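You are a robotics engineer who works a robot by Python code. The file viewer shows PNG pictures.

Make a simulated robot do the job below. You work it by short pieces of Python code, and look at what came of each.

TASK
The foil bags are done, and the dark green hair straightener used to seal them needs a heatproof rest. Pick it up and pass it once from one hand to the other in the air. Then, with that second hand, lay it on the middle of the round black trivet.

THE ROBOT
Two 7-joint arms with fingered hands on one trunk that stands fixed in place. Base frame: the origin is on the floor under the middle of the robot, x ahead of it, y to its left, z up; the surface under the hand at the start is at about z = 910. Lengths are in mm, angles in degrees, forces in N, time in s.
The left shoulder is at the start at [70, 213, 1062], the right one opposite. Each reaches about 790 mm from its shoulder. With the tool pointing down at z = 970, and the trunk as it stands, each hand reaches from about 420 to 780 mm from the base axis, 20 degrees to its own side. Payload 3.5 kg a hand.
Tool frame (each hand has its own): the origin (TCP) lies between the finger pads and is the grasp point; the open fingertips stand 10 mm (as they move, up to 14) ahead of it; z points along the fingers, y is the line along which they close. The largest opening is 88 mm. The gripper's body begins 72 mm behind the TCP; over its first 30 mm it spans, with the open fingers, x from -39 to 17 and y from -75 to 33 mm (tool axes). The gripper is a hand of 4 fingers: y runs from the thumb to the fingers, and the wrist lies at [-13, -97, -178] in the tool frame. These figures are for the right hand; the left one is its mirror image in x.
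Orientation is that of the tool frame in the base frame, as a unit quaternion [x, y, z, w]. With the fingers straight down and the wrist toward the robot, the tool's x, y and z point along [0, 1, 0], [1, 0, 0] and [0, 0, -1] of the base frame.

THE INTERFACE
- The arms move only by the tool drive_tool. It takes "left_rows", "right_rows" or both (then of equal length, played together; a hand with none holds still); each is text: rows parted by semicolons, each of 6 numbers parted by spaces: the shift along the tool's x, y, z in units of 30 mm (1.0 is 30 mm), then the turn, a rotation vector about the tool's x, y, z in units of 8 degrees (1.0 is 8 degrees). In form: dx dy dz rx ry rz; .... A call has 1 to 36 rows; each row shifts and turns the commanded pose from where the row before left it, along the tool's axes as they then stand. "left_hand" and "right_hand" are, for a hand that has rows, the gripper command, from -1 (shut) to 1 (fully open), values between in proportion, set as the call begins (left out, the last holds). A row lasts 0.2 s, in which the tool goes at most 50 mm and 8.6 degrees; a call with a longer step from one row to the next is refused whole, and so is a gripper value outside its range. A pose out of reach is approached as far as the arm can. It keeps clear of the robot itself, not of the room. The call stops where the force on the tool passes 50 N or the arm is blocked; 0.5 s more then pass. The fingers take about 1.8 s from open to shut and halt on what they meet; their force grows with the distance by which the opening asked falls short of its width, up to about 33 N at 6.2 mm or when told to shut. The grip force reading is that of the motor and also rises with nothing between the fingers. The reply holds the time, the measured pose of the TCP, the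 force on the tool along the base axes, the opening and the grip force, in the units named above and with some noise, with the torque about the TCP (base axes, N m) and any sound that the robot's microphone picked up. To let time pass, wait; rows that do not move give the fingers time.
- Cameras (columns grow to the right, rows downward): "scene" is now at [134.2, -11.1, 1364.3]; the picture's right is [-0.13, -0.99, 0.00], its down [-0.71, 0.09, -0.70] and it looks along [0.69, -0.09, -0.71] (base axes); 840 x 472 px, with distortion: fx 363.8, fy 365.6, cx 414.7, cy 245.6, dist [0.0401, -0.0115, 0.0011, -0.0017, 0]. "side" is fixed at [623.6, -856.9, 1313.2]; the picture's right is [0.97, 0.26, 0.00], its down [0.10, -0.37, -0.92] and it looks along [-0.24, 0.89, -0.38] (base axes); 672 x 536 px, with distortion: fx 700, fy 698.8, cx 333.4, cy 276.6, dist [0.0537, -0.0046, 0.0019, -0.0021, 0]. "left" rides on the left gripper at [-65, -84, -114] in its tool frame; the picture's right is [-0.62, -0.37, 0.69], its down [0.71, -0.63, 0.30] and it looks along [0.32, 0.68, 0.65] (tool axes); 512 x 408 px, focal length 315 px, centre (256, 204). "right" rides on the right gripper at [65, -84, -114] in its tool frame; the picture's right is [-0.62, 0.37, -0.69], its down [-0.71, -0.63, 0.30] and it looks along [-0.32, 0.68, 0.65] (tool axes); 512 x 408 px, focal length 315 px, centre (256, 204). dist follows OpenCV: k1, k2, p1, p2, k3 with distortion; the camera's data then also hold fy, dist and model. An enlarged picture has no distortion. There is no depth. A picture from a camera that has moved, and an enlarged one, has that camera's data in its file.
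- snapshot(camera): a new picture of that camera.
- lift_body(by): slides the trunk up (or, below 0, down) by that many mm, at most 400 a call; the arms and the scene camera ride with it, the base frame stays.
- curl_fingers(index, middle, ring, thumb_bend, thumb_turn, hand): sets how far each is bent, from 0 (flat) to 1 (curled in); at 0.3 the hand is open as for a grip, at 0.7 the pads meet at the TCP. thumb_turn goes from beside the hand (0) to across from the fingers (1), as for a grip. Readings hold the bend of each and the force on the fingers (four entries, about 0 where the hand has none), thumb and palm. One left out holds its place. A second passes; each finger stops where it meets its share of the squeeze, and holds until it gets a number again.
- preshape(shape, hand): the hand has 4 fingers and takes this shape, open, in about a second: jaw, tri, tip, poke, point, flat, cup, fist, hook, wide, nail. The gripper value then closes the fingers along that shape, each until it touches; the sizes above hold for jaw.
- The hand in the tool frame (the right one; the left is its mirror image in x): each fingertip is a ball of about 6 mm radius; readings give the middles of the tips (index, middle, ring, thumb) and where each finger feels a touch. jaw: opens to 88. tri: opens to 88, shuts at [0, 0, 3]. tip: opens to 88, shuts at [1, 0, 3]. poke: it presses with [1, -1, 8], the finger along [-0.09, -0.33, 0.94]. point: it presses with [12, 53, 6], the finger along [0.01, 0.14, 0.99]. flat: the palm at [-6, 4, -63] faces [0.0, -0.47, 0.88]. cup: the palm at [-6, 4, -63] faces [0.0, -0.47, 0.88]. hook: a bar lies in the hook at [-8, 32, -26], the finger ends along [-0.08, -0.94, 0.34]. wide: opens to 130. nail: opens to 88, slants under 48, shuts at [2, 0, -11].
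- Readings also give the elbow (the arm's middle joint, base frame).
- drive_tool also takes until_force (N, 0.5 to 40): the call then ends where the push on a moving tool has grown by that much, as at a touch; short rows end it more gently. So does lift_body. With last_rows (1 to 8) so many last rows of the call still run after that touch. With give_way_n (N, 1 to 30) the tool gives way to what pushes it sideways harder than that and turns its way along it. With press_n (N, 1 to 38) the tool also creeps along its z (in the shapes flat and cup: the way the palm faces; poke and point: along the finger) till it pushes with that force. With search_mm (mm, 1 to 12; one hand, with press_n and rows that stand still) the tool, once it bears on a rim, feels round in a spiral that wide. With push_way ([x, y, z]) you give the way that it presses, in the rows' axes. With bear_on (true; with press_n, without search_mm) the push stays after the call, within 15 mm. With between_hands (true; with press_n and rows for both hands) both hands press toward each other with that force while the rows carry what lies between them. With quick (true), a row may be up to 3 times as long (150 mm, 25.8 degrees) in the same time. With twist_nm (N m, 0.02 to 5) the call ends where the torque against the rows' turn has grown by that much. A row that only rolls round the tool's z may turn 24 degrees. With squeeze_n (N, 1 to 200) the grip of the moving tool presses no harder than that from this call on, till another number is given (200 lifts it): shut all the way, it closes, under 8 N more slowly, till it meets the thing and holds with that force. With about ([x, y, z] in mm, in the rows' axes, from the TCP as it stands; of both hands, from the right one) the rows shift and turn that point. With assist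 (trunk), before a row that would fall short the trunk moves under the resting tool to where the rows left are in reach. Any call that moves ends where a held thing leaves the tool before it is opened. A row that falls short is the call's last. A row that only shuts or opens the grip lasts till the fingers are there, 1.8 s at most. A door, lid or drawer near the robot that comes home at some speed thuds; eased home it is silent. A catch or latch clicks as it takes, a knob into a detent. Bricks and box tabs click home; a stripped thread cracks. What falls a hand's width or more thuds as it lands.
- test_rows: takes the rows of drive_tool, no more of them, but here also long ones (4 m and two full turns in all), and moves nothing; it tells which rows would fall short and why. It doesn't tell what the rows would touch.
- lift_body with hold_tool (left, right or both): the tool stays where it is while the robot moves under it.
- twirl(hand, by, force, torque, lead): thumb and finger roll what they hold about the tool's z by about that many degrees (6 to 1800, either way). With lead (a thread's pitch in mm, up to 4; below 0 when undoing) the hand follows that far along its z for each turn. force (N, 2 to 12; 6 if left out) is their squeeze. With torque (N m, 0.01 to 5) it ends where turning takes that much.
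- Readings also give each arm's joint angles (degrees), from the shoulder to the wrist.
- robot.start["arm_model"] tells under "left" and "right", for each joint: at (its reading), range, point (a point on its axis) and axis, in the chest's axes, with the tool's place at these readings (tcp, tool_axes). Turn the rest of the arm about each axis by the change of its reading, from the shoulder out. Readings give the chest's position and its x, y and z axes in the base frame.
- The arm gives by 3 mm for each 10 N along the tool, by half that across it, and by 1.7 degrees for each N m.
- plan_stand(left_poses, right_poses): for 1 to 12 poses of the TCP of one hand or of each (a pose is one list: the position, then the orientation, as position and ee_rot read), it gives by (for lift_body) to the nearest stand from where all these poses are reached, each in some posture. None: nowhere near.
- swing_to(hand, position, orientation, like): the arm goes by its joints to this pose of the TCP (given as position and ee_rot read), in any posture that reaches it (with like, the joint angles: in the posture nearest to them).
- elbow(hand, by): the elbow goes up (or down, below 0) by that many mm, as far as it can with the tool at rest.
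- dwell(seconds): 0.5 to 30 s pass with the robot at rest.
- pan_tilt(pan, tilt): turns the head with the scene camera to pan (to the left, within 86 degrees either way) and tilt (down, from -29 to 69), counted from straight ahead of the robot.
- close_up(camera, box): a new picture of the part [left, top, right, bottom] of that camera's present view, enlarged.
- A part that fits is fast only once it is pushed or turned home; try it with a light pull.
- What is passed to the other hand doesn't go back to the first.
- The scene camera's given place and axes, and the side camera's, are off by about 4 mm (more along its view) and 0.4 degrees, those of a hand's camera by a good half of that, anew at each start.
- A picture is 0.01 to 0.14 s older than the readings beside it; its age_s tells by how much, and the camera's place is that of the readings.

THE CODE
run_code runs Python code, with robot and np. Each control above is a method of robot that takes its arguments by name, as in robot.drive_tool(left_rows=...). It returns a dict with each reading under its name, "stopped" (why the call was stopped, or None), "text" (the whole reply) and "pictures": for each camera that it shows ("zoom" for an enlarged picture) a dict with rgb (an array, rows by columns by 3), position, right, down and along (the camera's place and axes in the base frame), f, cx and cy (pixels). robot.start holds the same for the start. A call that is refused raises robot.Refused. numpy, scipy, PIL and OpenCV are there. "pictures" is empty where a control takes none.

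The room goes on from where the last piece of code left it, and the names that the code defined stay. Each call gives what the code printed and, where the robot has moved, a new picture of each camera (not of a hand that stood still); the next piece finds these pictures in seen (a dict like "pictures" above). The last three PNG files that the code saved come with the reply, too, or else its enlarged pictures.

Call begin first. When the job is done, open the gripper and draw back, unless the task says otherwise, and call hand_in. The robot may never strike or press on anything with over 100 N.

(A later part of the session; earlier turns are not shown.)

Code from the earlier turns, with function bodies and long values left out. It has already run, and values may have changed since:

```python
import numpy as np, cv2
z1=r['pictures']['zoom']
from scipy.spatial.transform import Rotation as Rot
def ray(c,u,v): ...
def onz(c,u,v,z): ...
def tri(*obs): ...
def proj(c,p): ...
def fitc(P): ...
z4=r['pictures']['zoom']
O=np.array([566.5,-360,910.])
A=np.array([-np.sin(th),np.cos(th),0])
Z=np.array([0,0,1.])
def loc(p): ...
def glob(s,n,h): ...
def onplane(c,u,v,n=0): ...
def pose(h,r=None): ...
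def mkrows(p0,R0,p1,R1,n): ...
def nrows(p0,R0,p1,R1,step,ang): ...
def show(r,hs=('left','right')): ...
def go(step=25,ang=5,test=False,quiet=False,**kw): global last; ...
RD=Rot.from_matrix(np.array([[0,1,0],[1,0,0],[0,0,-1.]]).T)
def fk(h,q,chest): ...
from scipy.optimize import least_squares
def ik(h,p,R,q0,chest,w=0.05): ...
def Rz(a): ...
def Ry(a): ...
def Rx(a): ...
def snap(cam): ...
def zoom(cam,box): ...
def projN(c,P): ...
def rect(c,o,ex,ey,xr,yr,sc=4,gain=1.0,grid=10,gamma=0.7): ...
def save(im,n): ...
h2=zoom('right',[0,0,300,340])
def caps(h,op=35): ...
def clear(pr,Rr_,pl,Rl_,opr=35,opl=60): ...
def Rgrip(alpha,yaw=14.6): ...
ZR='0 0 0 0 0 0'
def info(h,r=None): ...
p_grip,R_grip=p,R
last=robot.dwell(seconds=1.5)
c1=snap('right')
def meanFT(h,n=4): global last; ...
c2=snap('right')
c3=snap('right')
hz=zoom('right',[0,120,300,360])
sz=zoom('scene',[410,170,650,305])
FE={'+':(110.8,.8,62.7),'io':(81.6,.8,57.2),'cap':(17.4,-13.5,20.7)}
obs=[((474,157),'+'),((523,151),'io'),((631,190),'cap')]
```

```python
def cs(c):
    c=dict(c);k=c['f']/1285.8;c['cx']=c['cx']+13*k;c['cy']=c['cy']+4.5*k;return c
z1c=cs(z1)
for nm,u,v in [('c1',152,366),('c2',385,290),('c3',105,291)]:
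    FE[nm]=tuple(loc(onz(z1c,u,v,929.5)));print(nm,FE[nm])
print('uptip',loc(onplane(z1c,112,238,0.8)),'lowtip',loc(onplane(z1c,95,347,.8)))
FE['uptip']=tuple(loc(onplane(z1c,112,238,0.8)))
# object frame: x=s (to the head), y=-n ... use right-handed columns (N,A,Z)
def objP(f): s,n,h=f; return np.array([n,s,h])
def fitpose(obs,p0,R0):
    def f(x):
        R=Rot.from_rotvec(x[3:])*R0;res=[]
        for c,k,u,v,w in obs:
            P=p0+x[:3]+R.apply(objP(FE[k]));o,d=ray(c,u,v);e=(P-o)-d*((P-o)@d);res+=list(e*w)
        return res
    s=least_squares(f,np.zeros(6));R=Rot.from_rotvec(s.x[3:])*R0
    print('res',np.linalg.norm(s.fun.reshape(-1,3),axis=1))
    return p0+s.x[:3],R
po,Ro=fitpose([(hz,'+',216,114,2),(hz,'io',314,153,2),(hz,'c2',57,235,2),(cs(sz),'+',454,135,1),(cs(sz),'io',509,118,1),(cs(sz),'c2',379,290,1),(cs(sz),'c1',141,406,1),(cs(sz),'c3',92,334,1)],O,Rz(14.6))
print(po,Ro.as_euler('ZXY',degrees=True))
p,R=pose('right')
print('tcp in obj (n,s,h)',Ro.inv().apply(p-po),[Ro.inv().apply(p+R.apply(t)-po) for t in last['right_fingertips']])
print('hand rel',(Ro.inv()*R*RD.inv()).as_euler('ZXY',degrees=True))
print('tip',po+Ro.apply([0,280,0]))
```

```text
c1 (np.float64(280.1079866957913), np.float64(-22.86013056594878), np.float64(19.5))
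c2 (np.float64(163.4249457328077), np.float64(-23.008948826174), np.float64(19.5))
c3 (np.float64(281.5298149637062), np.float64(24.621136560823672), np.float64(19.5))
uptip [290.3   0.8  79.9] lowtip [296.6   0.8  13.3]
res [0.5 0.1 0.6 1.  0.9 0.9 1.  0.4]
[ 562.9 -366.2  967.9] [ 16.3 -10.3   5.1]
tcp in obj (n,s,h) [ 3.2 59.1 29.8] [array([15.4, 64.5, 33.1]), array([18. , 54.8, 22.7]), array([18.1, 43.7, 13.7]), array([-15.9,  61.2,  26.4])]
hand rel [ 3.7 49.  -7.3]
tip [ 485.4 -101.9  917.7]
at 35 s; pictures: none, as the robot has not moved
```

```python
def rel(h,po,Ro):
    p,R=pose(h);return Ro.inv().apply(p-po),Ro.inv()*R
tR,QR=rel('right',po,Ro)
tL=np.array([0.8,124,43.]);QL=Rx(-12)*RD
ch=np.array(last['chest position'])
def objpose(pt_obj,pt_w,yaw,pitch,roll=0):
    R=Rot.from_euler('ZXY',[yaw,pitch,roll],degrees=True);return np.array(pt_w,float)-R.apply(pt_obj),R
print('clear',clear(tR,QR,tL,QL,20,88),clear(tR,QR,tL+QL.apply([0,0,-40]),QL,20,88))
qR=np.array(last['right_joint angles']);qL=np.array(last['left_joint angles'])
for dz in (0,120):
  for nm,a in [('pivot',([0,290,5],[483,-93,912],16,-48,5)),('pass',([0,290,5],[500,-40,980],10,-55,0)),('pass2',([0,290,5],[520,-20,980],0,-55,0))]:
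    p_,R_=objpose(*a)
    q,e=ik('right',p_+R_.apply(tR),R_*QR,qR,ch+[0,0,dz]);print(dz,nm,'R',p_+R_.apply(tR),q,round(e,1),fk('right',q,ch+[0,0,dz])[2][3])
    if nm!='pivot':
        q,e=ik('left',p_+R_.apply(tL),R_*QL,qL,ch+[0,0,dz]);print('    L',p_+R_.apply(tL),q,round(e,1),fk('left',q,ch+[0,0,dz])[2][3])
  for yaw in (0,10):
    p_,R_=objpose([0,160,0],[531,65,927],yaw,0)
    q,e=ik('left',p_+R_.apply(tL),R_*QL,qL,ch+[0,0,dz]);print('  lay L',p_+R_.apply(tL),q,round(e,1),fk('left',q,ch+[0,0,dz])[2][3])
```

```text
clear (np.float64(32.2), np.int64(0), np.int64(0)) (np.float64(58.9), np.int64(0), np.int64(0))
0 pivot R [ 525.8 -222.6 1100. ] [161.8 -13.3 -34.4  96.2 -51.8 -26.7   5.3] 0.0 [ 184.2 -161.6 1331.2]
0 pass R [ 522.7 -149.9 1183.4] [170.  -21.8 -27.3  86.9 -49.4 -35.7  18.9] 0.0 [ 144.3 -116.5 1332.5]
    L [ 511.9 -103.  1137.8] [133.5  24.   73.9 109.9  32.1  18.7  38.4] 0.0 [ 280.1  306.8 1250. ]
0 pass2 R [ 523.2 -132.1 1183.4] [170.  -23.  -21.7  83.5 -41.5 -42.8  27.6] 7.9 [ 144.9 -108.1 1329.2]
    L [ 520.8  -84.1 1137.8] [130.7  30.1  70.2 106.2  19.7   6.5  24.6] 0.0 [ 281.   336.9 1230.4]
  lay L [531.8  29.  970. ] [136.4  16.9  56.4 104.5  48.5  -1.7   2.8] 0.0 [ 281.9  275.  1260.9]
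  lay L [538.   29.7 970. ] [137.5  11.7  55.4 102.4  52.9  -2.2  13.9] 0.0 [ 281.4  249.  1267.8]
120 pivot R [ 525.8 -222.6 1100. ] [156.8  -6.8 -21.8 111.2 -32.5 -10.2 -10.5] 0.0 [ 211.2 -189.3 1442.2]
120 pass R [ 522.7 -149.9 1183.4] [170.  -19.8 -12.6 108.9 -27.3 -17.8   3.5] 0.1 [ 146.9 -119.5 1452.9]
    L [ 511.9 -103.  1137.8] [123.5  21.7  60.9 116.7  15.6  35.5  30. ] 0.0 [ 314.9  298.1 1327.4]
120 pass2 R [ 523.2 -132.1 1183.4] [153.8  20.2  50.1 104.6  57.4 -12.4 -15.5] 0.0 [ 212.8 -294.7 1429.5]
    L [ 520.8  -84.1 1137.8] [120.2  29.1  58.6 112.5   3.8  20.   13.9] 0.0 [ 311.5  334.5 1305.3]
  lay L [531.8  29.  970. ] [124.8  12.2  46.3 107.2  37.8  14.3   5.3] 0.0 [ 322.6  254.2 1333.4]
  lay L [538.   29.7 970. ] [124.4   7.9  47.8 105.   45.6  14.1  17.8] 0.0 [ 325.4  231.4 1333.3]
at 35 s; pictures: none, as the robot has not moved
```

```python
def path(h,poses):
    p0,R0=pose(h);rows=[]
    for p1,R1 in poses:
        rows+=mkrows(p0,R0,p1,R1,1);p0,R0=np.array(p1,float),R1
    return '; '.join(rows)
p,R=pose('right')
piv=po+Ro.apply([0,288,5]); ax=Rz(16.3).apply([1,0,0])
n=24;ps=[]
for i in range(1,n+1):
    t=i/n;D=Rot.from_rotvec(-ax*np.radians(35)*t)
    ps.append((piv+D.apply(p-piv)+[0,0,8*t],D*R))
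rows=path('right',ps)
print(robot.test_rows(right_rows=rows)['text'])
last=robot.drive_tool(right_rows=rows,until_force=8)
print(last['stopped'],ps[-1][0])
print(meanFT('right'));info('right')
hz=zoom('right',[0,120,300,360]); save(hz['rgb'],'a.png')
sz=zoom('scene',[380,100,700,320]); save(sz['rgb'],'b.png')
```

```text
every row is in reach
right fingertips at the last pose, as now bent (base frame): [[538.0, -221.0, 1106.0], [544.0, -234.0, 1106.0], [548.0, -249.0, 1108.0], [510.0, -235.0, 1106.0]]
None [ 529.  -229.5 1109.1]
([-0.01, 0.1, -4.2], [-0.195, -0.12, -0.008])
right_position [528.0, -229.8, 1109.6]
right_ee_rot [0.608, 0.793, 0.031, -0.02]
right_wrist_force [0.2, 0.2, -4.3]
right_mean force [0.1, 0.13, -4.04]
right_moment [-0.2, -0.09, -0.03]
right_opening 16.3
right_grip_force 32.8
right_bend [0.65, 0.64, 0.63, 0.6, 1.0]
right_finger forces [24.8, 14.5, 4.9, 0.1, 37.2, 0.0]
right_fingertips [[4.9, 12.5, 2.5], [-9.7, 14.5, 3.7], [-22.9, 14.0, 0.1], [-1.1, -18.9, 2.2]]
right_touch [[5.9, 11.4, -0.3], [-10.9, 11.2, 2.6], [-23.0, 11.6, 0.7], [-1.9, -20.1, -3.6]]
right_joint angles [161.0, -10.3, -36.4, 92.6, -56.0, -28.5, 7.6]
stopped None []
at 44 s; pictures: scene, right, side, a.png, b.png
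```

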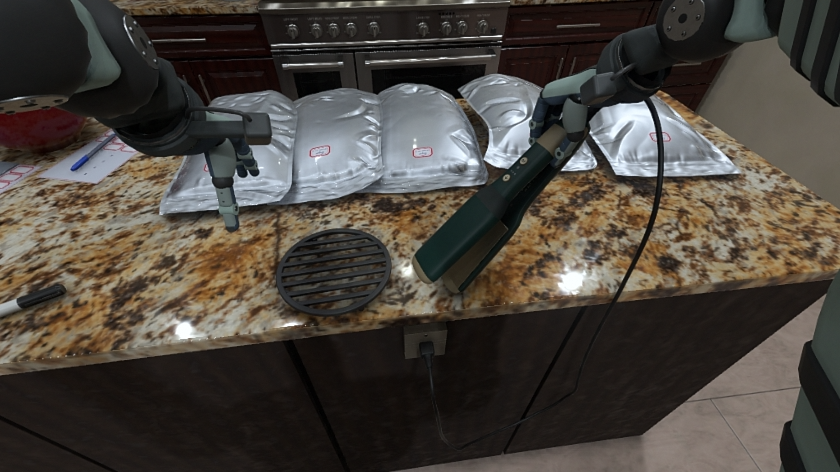

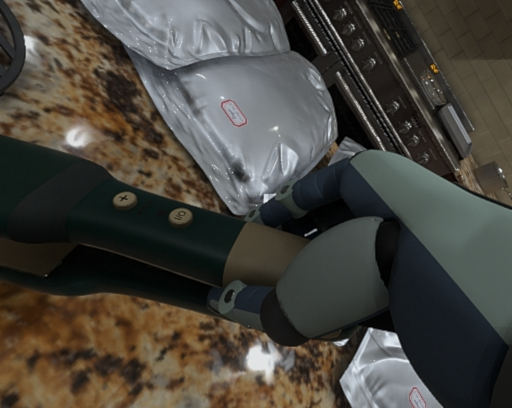

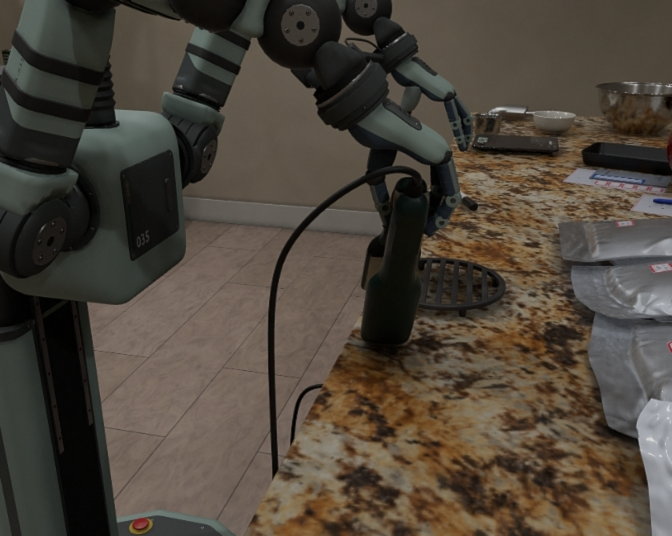

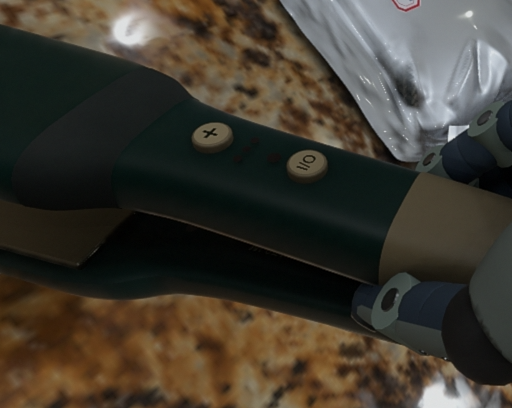

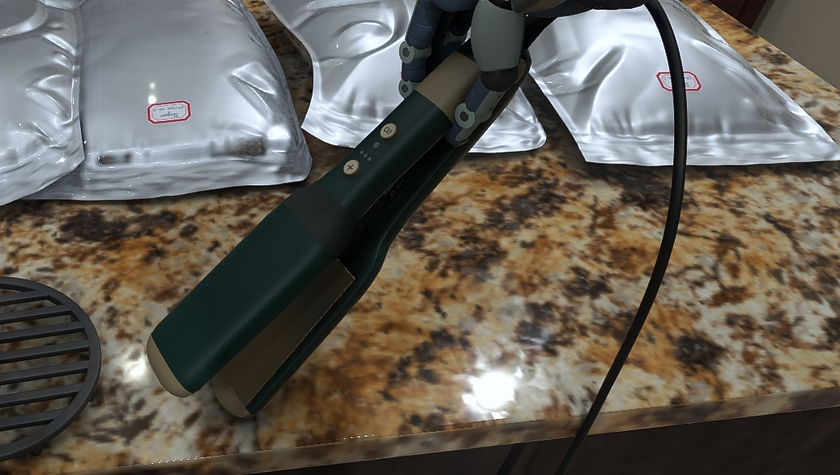

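```python
p,R=pose('right');R0=R*QR.inv();p0=p-R0.apply(tR)
po,Ro=fitpose([(hz,'+',212,134,2),(hz,'io',308,163,2),(hz,'c2',78,265,2),(cs(sz),'+',351,167,1),(cs(sz),'io',389,130,1),(cs(sz),'c2',354,279,1)],p0,R0)
def report():
    print(po,Ro.as_euler('ZXY',degrees=True),'tip',po+Ro.apply([0,294,6]))
report();tR,QR=rel('right',po,Ro);print(tR,(QR*RD.inv()).as_euler('ZXY',degrees=True))
r=go(right=(p+[0,0,25],R),step=3,quiet=True)
print(meanFT('right'));info('right')
hz=zoom('right',[0,120,300,360]); save(hz['rgb'],'a.png')
sz=zoom('scene',[380,100,700,320]); save(sz['rgb'],'b.png')
```

```text
res [1.  0.6 0.4 0.6 0.9 1.2]
[ 536.6 -289.7 1138.5] [ 16.6 -51.4   3.9] tip [ 483.2 -109.4  912.5]
[ 6.9 60.  29.3] [ 2.9 55.4 -6.1]
([0.07, -0.06, -3.95], [-0.158, -0.118, 0.03])
right_position [528.5, -230.7, 1135.5]
right_ee_rot [0.608, 0.793, 0.03, -0.021]
right_wrist_force [-0.6, 0.0, -4.6]
right_mean force [0.1, 0.0, -3.87]
right_moment [-0.19, -0.14, 0.07]
right_opening 16.2
right_grip_force 32.7
right_bend [0.65, 0.64, 0.63, 0.6, 1.0]
right_finger forces [24.7, 13.9, 4.1, 0.1, 35.7, 0.1]
right_fingertips [[4.9, 12.5, 2.5], [-10.3, 13.5, 1.7], [-22.9, 14.0, 0.1], [0.0, -19.1, 1.9]]
right_touch [[6.3, 11.5, 0.1], [-11.0, 11.5, 3.2], [-21.9, 9.4, -0.1], [-0.9, -19.9, -3.0]]
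right_joint angles [162.3, -8.6, -35.5, 88.1, -56.9, -32.9, 10.7]
stopped None []
at 48 s; pictures: scene, right, side, a.png, b.png
```

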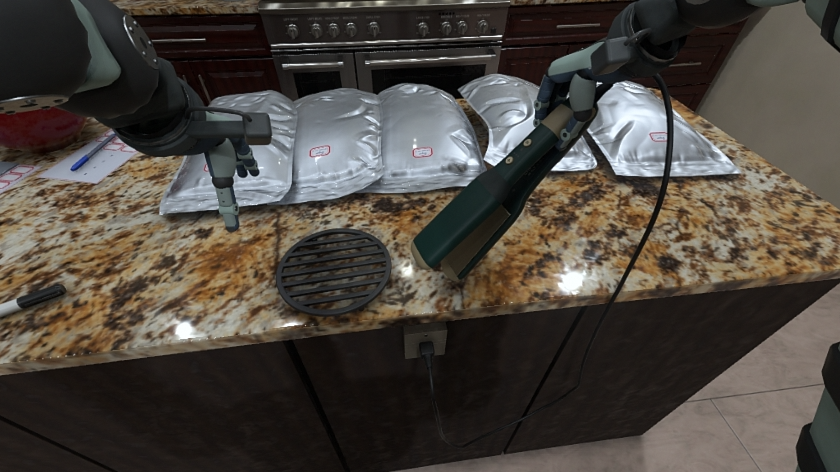

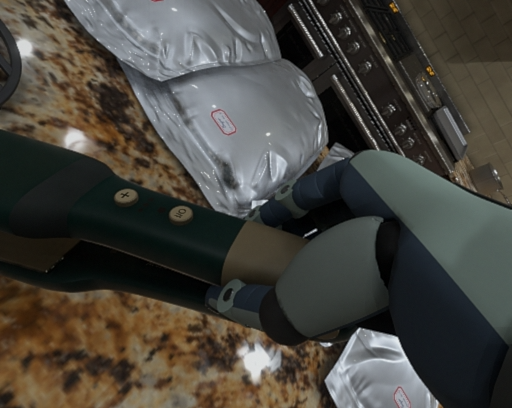

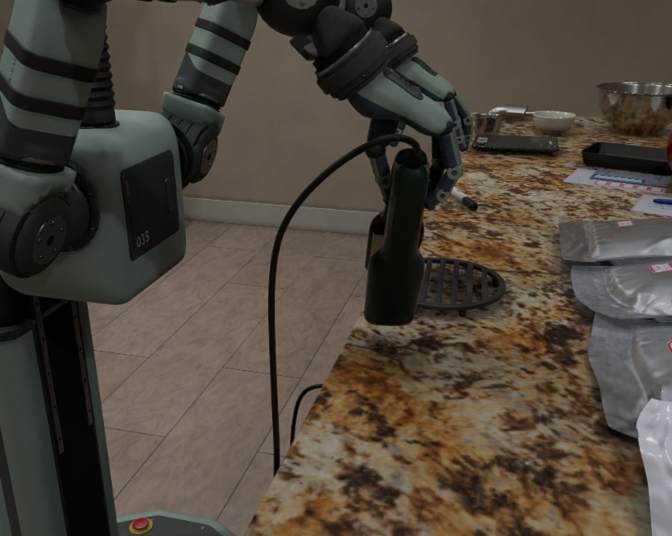

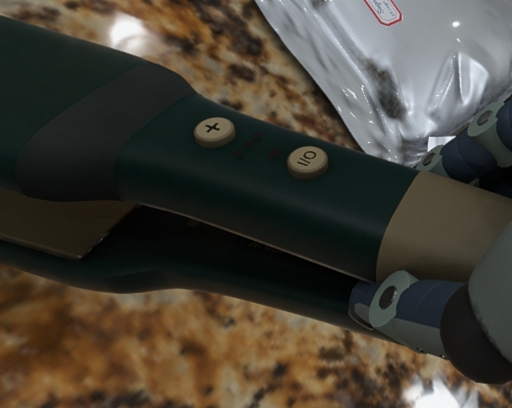

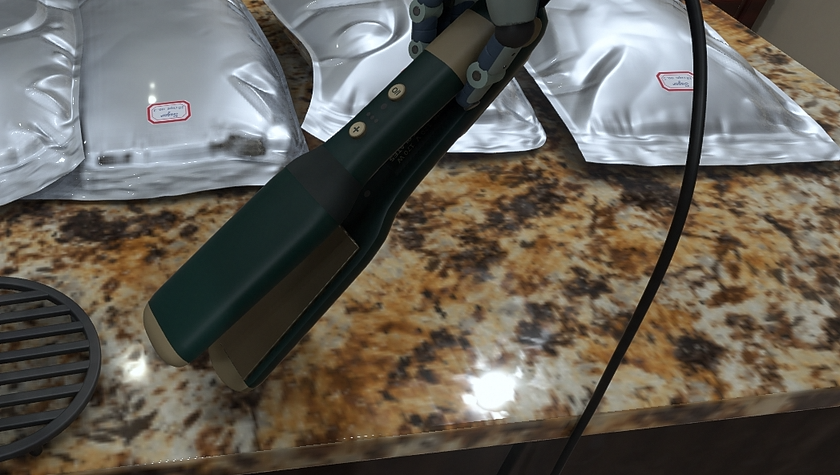

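```python
p,R=pose('right');R0=R*QR.inv();p0=p-R0.apply(tR)
po,Ro=fitpose([(hz,'+',214,129,2),(hz,'io',308,159,2),(hz,'c2',81,258,2),(cs(sz),'+',358,129,1),(cs(sz),'io',396,91,1),(cs(sz),'c2',358,246,1)],p0,R0)
report();tR,QR=rel('right',po,Ro);print(tR,(QR*RD.inv()).as_euler('ZXY',degrees=True))
p_,R_=objpose([0,294,6],[515,-100,975],12,-50,0)
tg=(p_+R_.apply(tR),R_*QR);print(tg[0],go(right=tg,test=True))
tL=np.array([0.8,122,43.]);QL=Rx(-10)*RD
print(clear(tR,QR,tL,QL,20,88))
r=go(right=tg,step=6,ang=1.5)
po,Ro=p_,R_
preL=(po+Ro.apply(tL+QL.apply([0,0,-110])),Ro*QL);print(preL[0],go(left=preL,test=True))
```

```text
res [0.8 0.7 0.4 0.9 0.7 1.2]
[ 536.3 -289.5 1163.6] [ 15.  -51.3   2.8] tip [ 487.9 -107.6  937.8]
[ 6.3 58.7 28.7] [ 4.2 55.2 -6.3]
[ 549.  -229.6 1169.8] every row is in reach
right fingertips at the last pose, as now bent (base frame): [[559.0, -221.0, 1167.0], [565.0, -235.0, 1167.0], [568.0, -248.0, 1167.0], [530.0, -234.0, 1166.0]]
(np.float64(41.6), np.int64(0), np.int64(0))
t 49.9 stopped None
right [ 549.7 -230.6 1168.5] [0.613, 0.788, 0.047, -0.02] F [0.0, -0.1, -4.1] M [-0.15, -0.09, 0.0] open 16.3 grip 32.5 ff [24.7, 13.8, 4.1, 0.0, 35.6, 0.0] q [161.0, -3.8, -31.9, 77.0, -56.5, -38.3, 17.0]
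[ 513.1  -87.1 1185.5] every row is in reach
left fingertips at the last pose, as now bent (base frame): [[560.0, -80.0, 1190.0], [560.0, -74.0, 1178.0], [558.0, -64.0, 1167.0], [463.0, -97.0, 1186.0]]
at 50 s; pictures: scene, right, side
```

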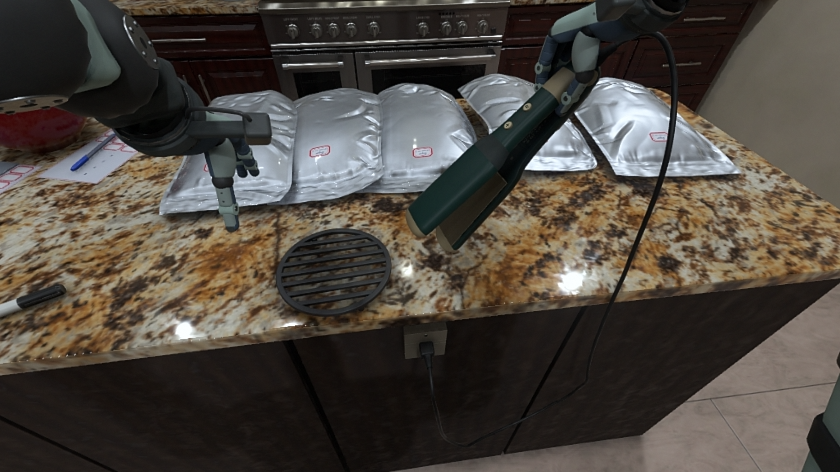

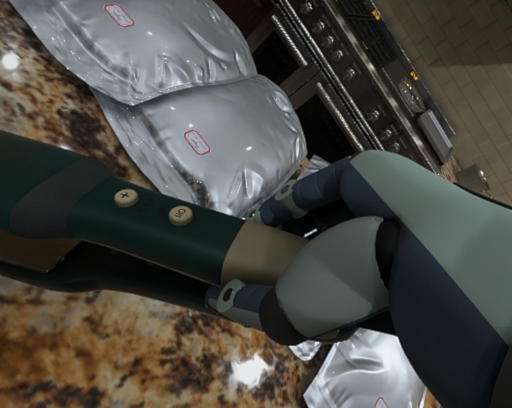

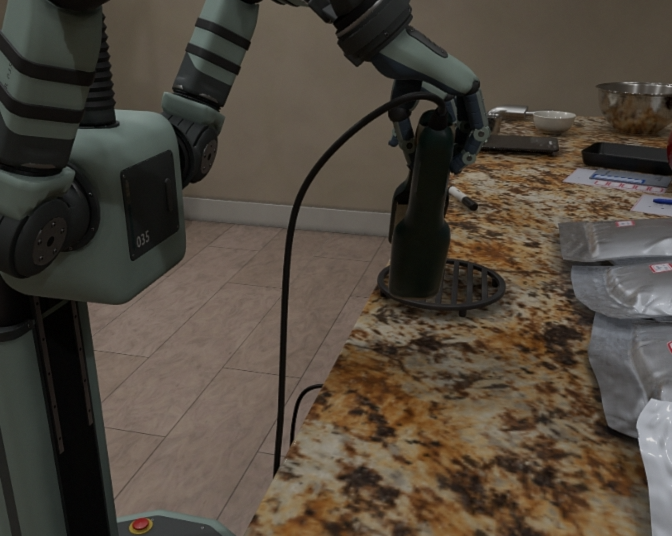

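```python
mid=(np.array([500,30,1170.]),Rz(6)*Rx(-30)*RD)
r=go(left=mid,step=20,ang=4,quiet=True)
lm=snap('left')
r=go(left=preL,step=15,ang=4)
r=robot.pan_tilt(pan=-15,tilt=35);last=r
hz=zoom('right',[0,120,300,360]); save(hz['rgb'],'a.png')
lz=snap('left')
save(lm['rgb'],'b.png')
```

```text
t 55.0 stopped None
left [ 512.6  -86.2 1185.1] [0.545, 0.671, -0.316, 0.391] F [0.4, 0.0, 0.2] M [-0.02, -0.02, 0.02] open 87.4 grip 0.0 ff [0.1, 0.0, 0.0, 0.0, 0.0, 0.0] q [146.2, 21.2, 70.1, 103.4, 36.3, 3.7, 41.5]
at 56 s; pictures: scene, left, side, a.png, b.png
```

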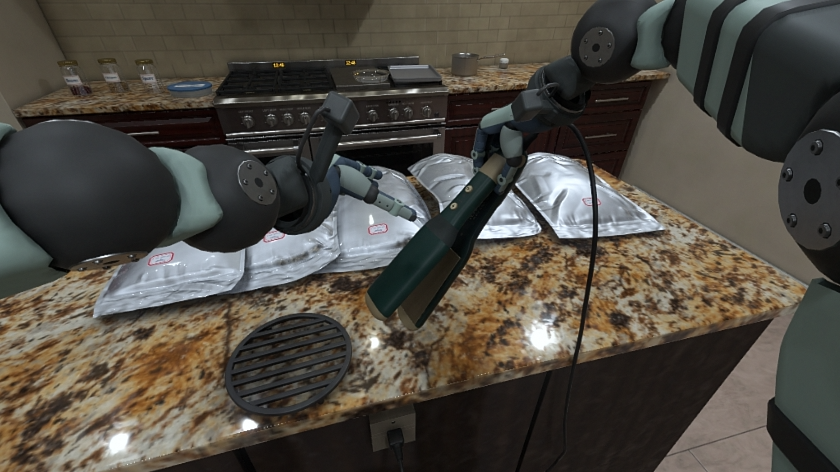

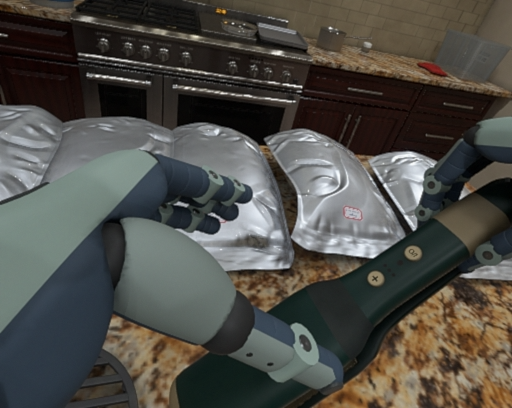

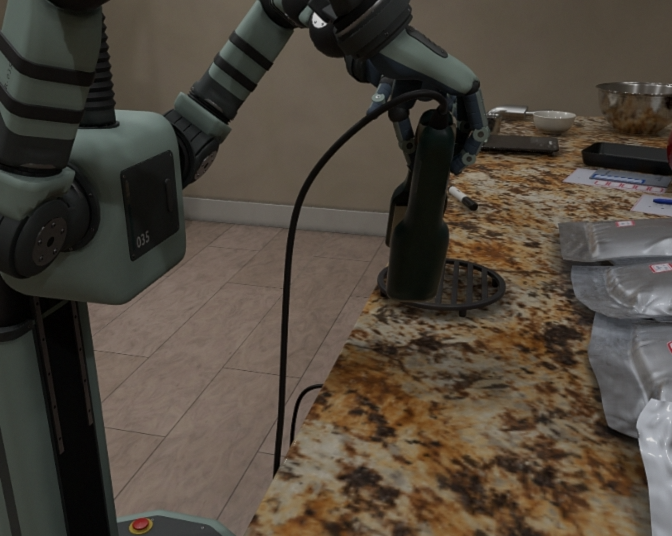

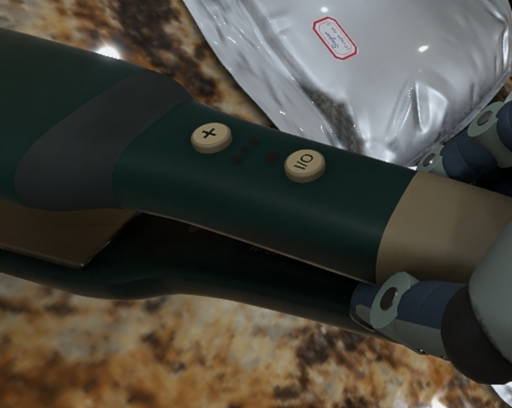

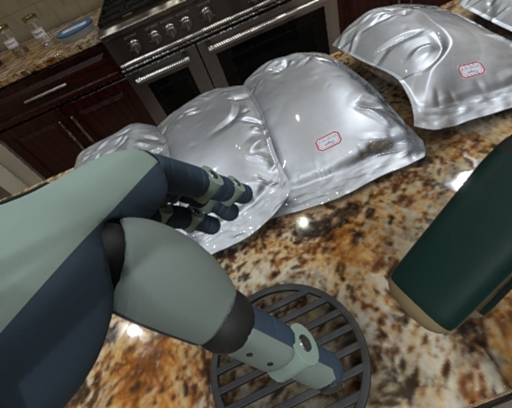

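```python
print(tri((hz,211,134),(lz,376,278)),tri((hz,305,162),(lz,413,252)))
po,Ro=fitpose([(hz,'+',211,134,2),(hz,'io',305,162,2),(hz,'c2',82,267,2),(lz,'+',376,278,1.5),(lz,'io',413,252,1.5)],po,Ro)
report();tR,QR=rel('right',po,Ro);print(tR,(QR*RD.inv()).as_euler('ZXY',degrees=True))
tg=(po+Ro.apply(tL+QL.apply([0,0,-50])),Ro*QL)
print(go(left=tg,test=True))
r=go(left=tg,step=8,ang=2,until_force=4)
hz=snap('right')
lz=zoom('left',[200,100,512,408]); save(lz['rgb'],'a.png')
sz=zoom('scene',[340,70,600,340]); save(sz['rgb'],'b.png')
hz=zoom('right',[0,120,300,360]); save(hz['rgb'],'c.png')
```

```text
(array([ 531.1, -173.8, 1146.7]), [0.7, 0.7]) (array([ 536.3, -195.4, 1166.5]), [0.6, 0.6])
res [1.  0.9 0.1 1.5 1.1]
[ 557.6 -288.7 1194.6] [ 14.3 -51.5   1.7] tip [ 511.5 -106.6  968.4]
[ 5.7 56.6 29.3] [ 2.8 56.5 -6.3]
every row is in reach
left fingertips at the last pose, as now bent (base frame): [[572.0, -134.0, 1153.0], [571.0, -128.0, 1140.0], [569.0, -119.0, 1129.0], [474.0, -153.0, 1151.0]]
t 59.6 stopped None
left [ 522.1 -140.7 1151. ] [0.532, 0.676, -0.325, 0.392] F [-0.8, 0.2, 0.1] M [-0.01, -0.05, 0.01] open 87.4 grip 0.0 ff [0.0, 0.0, 0.0, 0.0, 0.0, 0.0] q [141.6, 11.7, 69.8, 99.0, 35.4, 9.2, 46.0]
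at 60 s; pictures: scene, left, side, a.png, b.png, c.png
```

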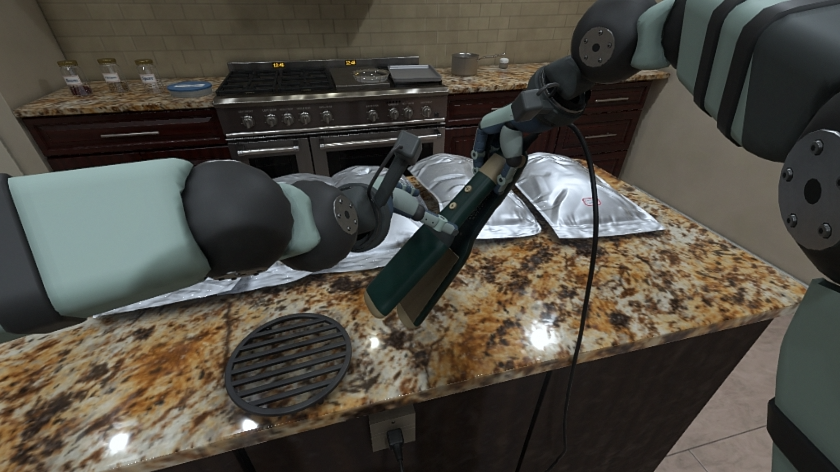

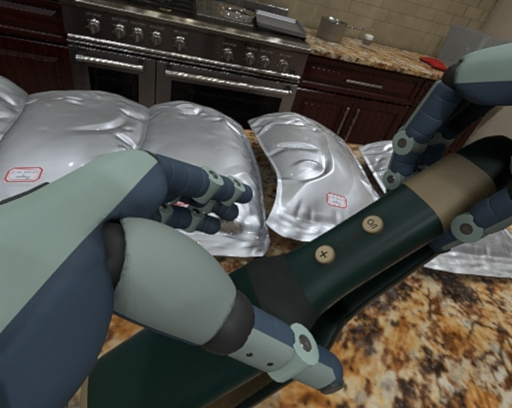

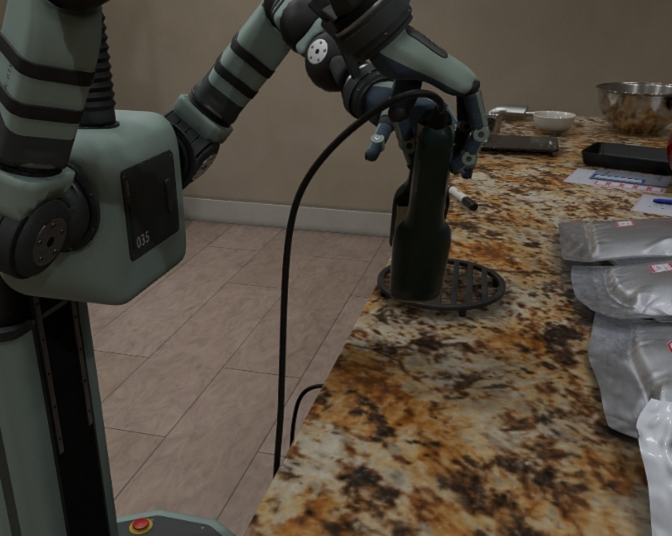

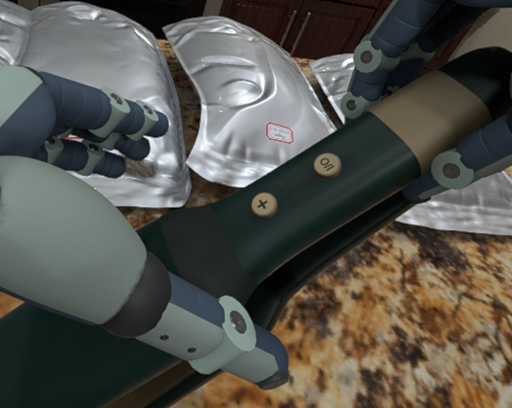

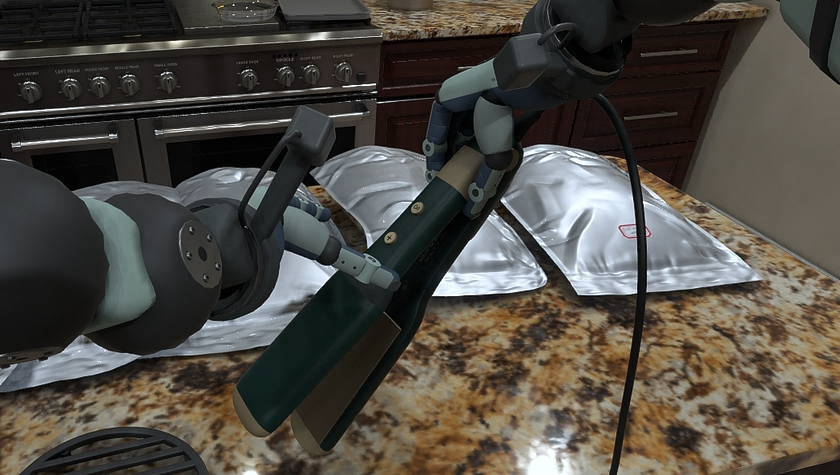

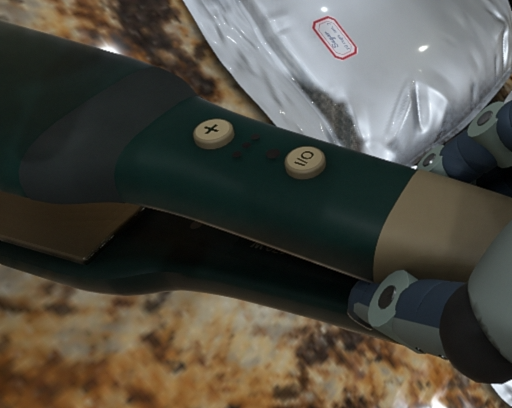

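```python
po,Ro=fitpose([(hz,'+',213,131,2),(hz,'io',305,160,2),(hz,'c2',84,261,2),(lz,'+',263,204,2),(lz,'io',327,164,2)],po,Ro)
report()
tL=np.array([0.8,119,43.])
tg=(po+Ro.apply(tL),Ro*QL)
print(go(left=tg,test=True))
r=go(left=tg,step=5,ang=2,until_force=3,left_hand=0.7)
show(r)
t,Q=rel('left',po,Ro);print(t,[t+Q.apply(x) for x in last['left_fingertips']])
lz=zoom('left',[130,100,442,408]); save(lz['rgb'],'a.png')
sz=zoom('scene',[380,90,580,300]); save(sz['rgb'],'b.png')
hz=zoom('right',[0,120,300,360]); save(hz['rgb'],'c.png')
```

```text
res [0.6 0.3 0.  0.9 0.9]
[ 555.4 -288.9 1194.1] [ 12.4 -51.8   2.7] tip [ 515.6 -106.5  966.9]
every row is in reach
left fingertips at the last pose, as now bent (base frame): [[585.0, -178.0, 1129.0], [585.0, -173.0, 1116.0], [583.0, -164.0, 1105.0], [487.0, -193.0, 1128.0]]
t 62.2 stopped None
left [ 536.8 -182.3 1126.1] [0.544, 0.665, -0.333, 0.387] F [0.1, -0.3, -0.8] M [-0.02, -0.03, 0.0] open 74.9 grip 0.1 ff [0.0, 0.1, 0.0, 0.1, 0.0, 0.1] q [136.7, 4.4, 68.7, 91.8, 31.7, 10.6, 44.0]
t 62.2 stopped None
left [ 536.8 -182.3 1126.1] [0.544, 0.665, -0.333, 0.387] F [0.1, -0.3, -0.8] M [-0.02, -0.03, 0.0] open 74.9 grip 0.1 ff [0.0, 0.1, 0.0, 0.1, 0.0, 0.1] q [136.7, 4.4, 68.7, 91.8, 31.7, 10.6, 44.0]
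right [ 549.4 -229.8 1168.9] [0.613, 0.788, 0.047, -0.019] F [-0.2, 0.4, -4.2] M [-0.19, -0.08, 0.01] open 16.3 grip 33.0 ff [22.3, 13.7, 5.3, 0.0, 36.7, 0.0] q [161.1, -3.9, -31.9, 77.1, -56.5, -38.2, 16.9]
[  2.7 120.4  43. ] [array([ 45.7, 114.4,  41. ]), array([ 47.1, 128.7,  38.8]), array([ 46.9, 142.9,  39.7]), array([-41. , 119.5,  39.6])]
at 62 s; pictures: scene, left, side, a.png, b.png, c.png
```

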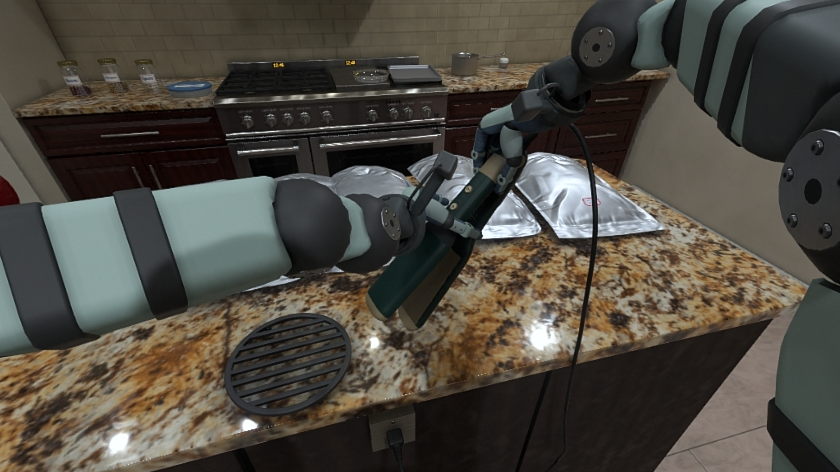

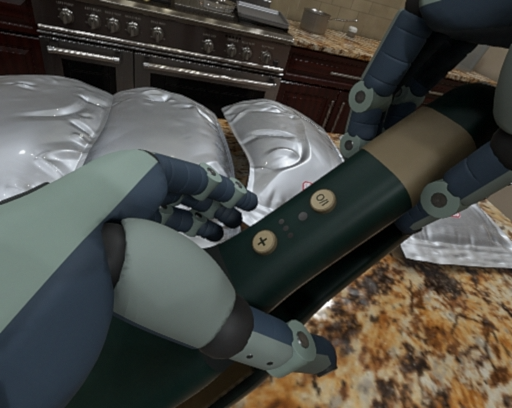

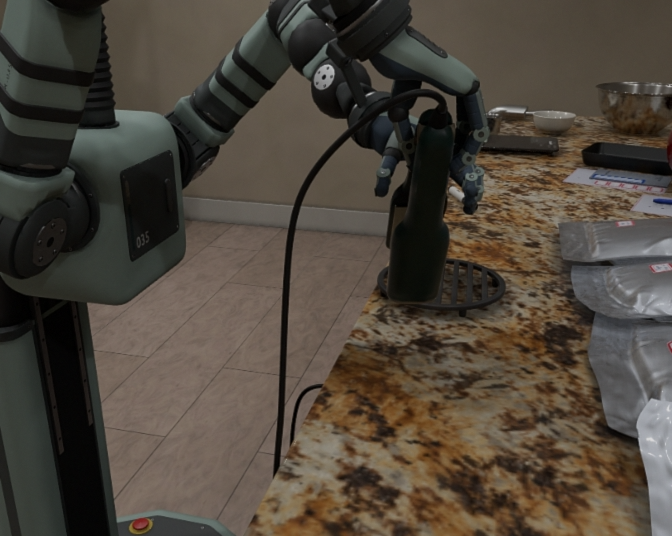

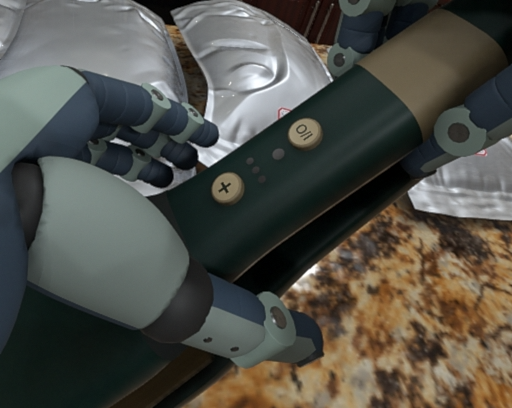

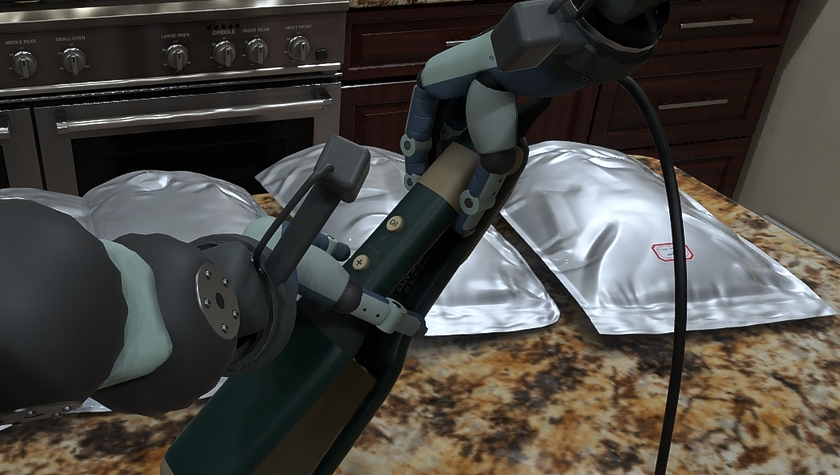

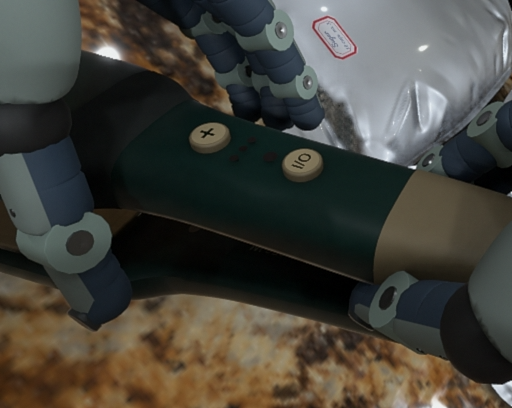

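```python
po,Ro=fitpose([(hz,'+',210,135,2),(hz,'io',303,163,2),(lz,'+',228,187,2),(lz,'io',305,132,2)]+[(hz,'c2',83,266,.5)],po,Ro)
report()
t,Q=rel('left',po,Ro);print(t,(Q*RD.inv()).as_euler('ZXY',degrees=True))
p,R=pose('left')
tL=np.array([0.8,117,42.5])
r=go(left=(po+Ro.apply(tL),R),step=3,quiet=True,left_hand=0.25)
last=robot.drive_tool(left_rows=';'.join([ZR]*3),left_hand=-1,squeeze_n=10)
last=robot.dwell(seconds=1)
info('left');show(last,('right',))
t,Q=rel('left',po,Ro);print(t,[t+Q.apply(x) for x in last['left_fingertips']])
lz=zoom('left',[130,100,442,408]); save(lz['rgb'],'a.png')
sz=zoom('scene',[380,90,580,300]); save(sz['rgb'],'b.png')
hz=zoom('right',[0,120,300,360]); save(hz['rgb'],'c.png')
```

```text
res [0.8 0.9 1.1 1.3 0.1]
[ 559.6 -289.1 1195. ] [ 14.5 -51.9   2.9] tip [ 513.4 -108.7  967.4]
[  2.4 121.6  43.5] [-1.2 -9.5  0.9]
left_position [535.3, -187.4, 1130.3]
left_ee_rot [0.545, 0.665, -0.333, 0.387]
left_wrist_force [-0.2, -0.7, 0.2]
left_mean force [-0.1, -1.03, 0.03]
left_moment [0.03, -0.02, -0.08]
left_opening 18.1
left_grip_force 10.3
left_bend [0.63, 0.71, 0.65, 0.57, 1.0]
left_finger forces [5.1, 2.5, 1.4, 0.0, 9.3, 0.0]
left_fingertips [[-4.3, 13.7, 3.3], [8.8, 5.2, 2.1], [22.7, 11.9, 0.4], [0.1, -20.4, 2.1]]
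left_touch [[-6.7, 16.1, -5.5], [9.2, 15.3, -11.2], [25.4, 23.1, -20.2], [-1.0, -19.7, -7.5]]
left_joint angles [136.9, 3.6, 68.9, 90.8, 32.0, 10.1, 44.2]
stopped None []
t 66.4 stopped None
right [ 549.4 -229.3 1169. ] [0.614, 0.788, 0.048, -0.019] F [0.8, 1.5, -3.9] M [-0.11, -0.12, 0.03] open 16.3 grip 32.7 ff [21.9, 14.3, 4.5, 0.0, 36.6, 0.0] q [161.0, -3.8, -31.8, 77.0, -56.5, -38.3, 17.0]
[ -0.3 115.4  42.4] [array([ 13.2, 110.3,  39.6]), array([  5. , 123.7,  38.8]), array([ 12.1, 137.5,  38.1]), array([-20.7, 115.7,  40.6])]
at 66 s; pictures: scene, left, side, a.png, b.png, c.png
```

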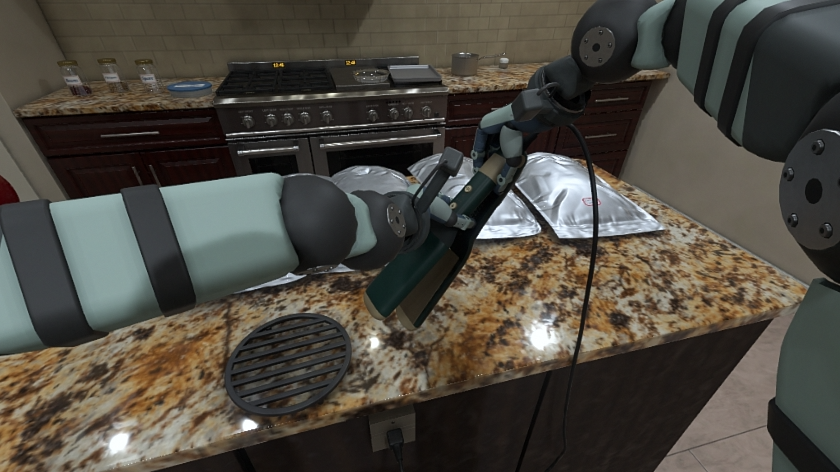

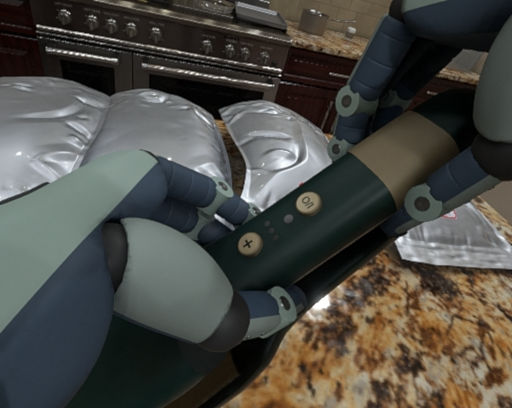

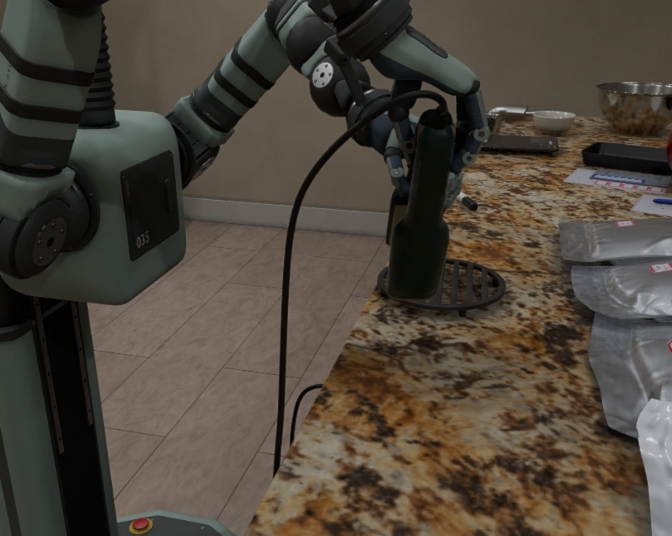

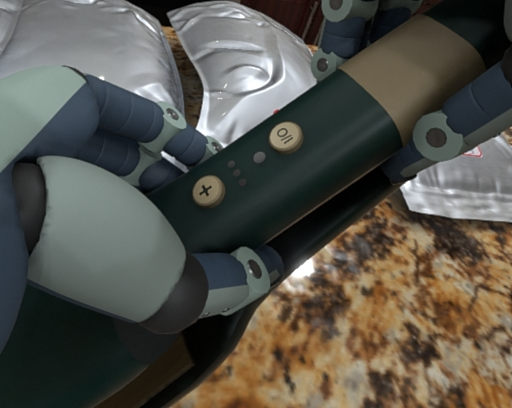

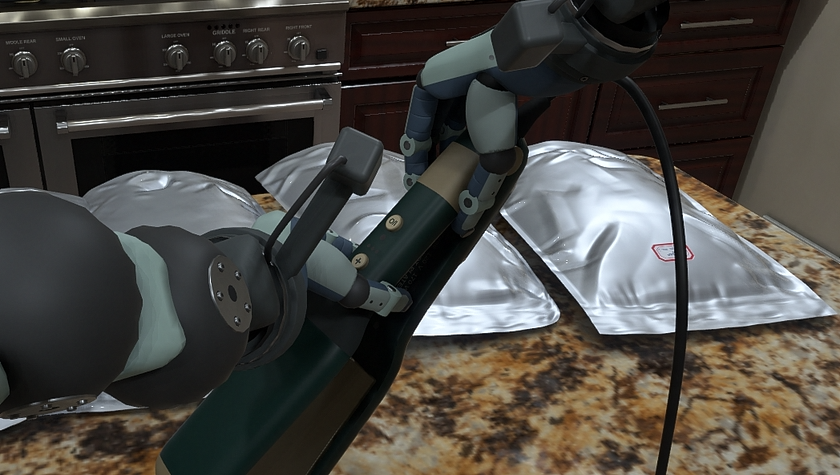

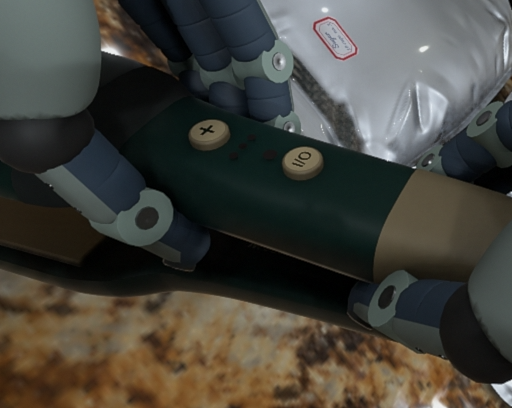

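```python
last=robot.drive_tool(left_rows=';'.join([ZR]*4),left_hand=-1,squeeze_n=200)
last=robot.dwell(seconds=0.8)
info('left');info('right')
lz=zoom('left',[130,100,442,408]); save(lz['rgb'],'a.png')
hz=zoom('right',[0,120,300,360]); save(hz['rgb'],'c.png')
```

```text
left_position [536.3, -187.7, 1129.8]
left_ee_rot [0.546, 0.663, -0.337, 0.387]
left_wrist_force [-1.2, -2.6, 0.4]
left_mean force [-0.93, -2.2, -0.13]
left_moment [0.07, -0.03, -0.08]
left_opening 15.7
left_grip_force 33.2
left_bend [0.69, 0.71, 0.68, 0.6, 1.0]
left_finger forces [22.5, 16.6, 5.6, 0.0, 35.5, 0.0]
left_fingertips [[-5.1, 11.2, 1.2], [6.0, 3.4, 1.5], [21.8, 9.5, -1.4], [-0.4, -17.1, 0.6]]
left_touch [[-5.0, 18.3, -12.0], [3.2, 18.1, -12.3], [24.5, 23.8, -24.4], [-1.4, -18.9, -10.5]]
left_joint angles [136.7, 3.8, 69.0, 90.9, 31.6, 10.2, 44.0]
stopped None []
right_position [548.7, -230.2, 1169.2]
right_ee_rot [0.612, 0.789, 0.05, -0.022]
right_wrist_force [0.4, 2.4, -1.7]
right_mean force [0.65, 2.2, -1.91]
right_moment [-0.04, -0.09, 0.06]
right_opening 16.2
right_grip_force 33.3
right_bend [0.67, 0.64, 0.64, 0.56, 1.0]
right_finger forces [21.3, 14.6, 4.1, 0.0, 37.1, 0.1]
right_fingertips [[4.9, 10.1, 3.0], [-8.8, 14.6, 3.0], [-23.1, 14.1, 0.2], [1.2, -19.0, 2.0]]
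right_touch [[7.3, 11.9, -1.3], [-9.1, 11.0, 2.4], [-22.0, 9.3, -1.0], [0.0, -19.8, -3.3]]
right_joint angles [161.0, -3.6, -31.7, 76.9, -56.6, -38.4, 17.1]
stopped None []
at 68 s; pictures: scene, side, a.png, c.png
```

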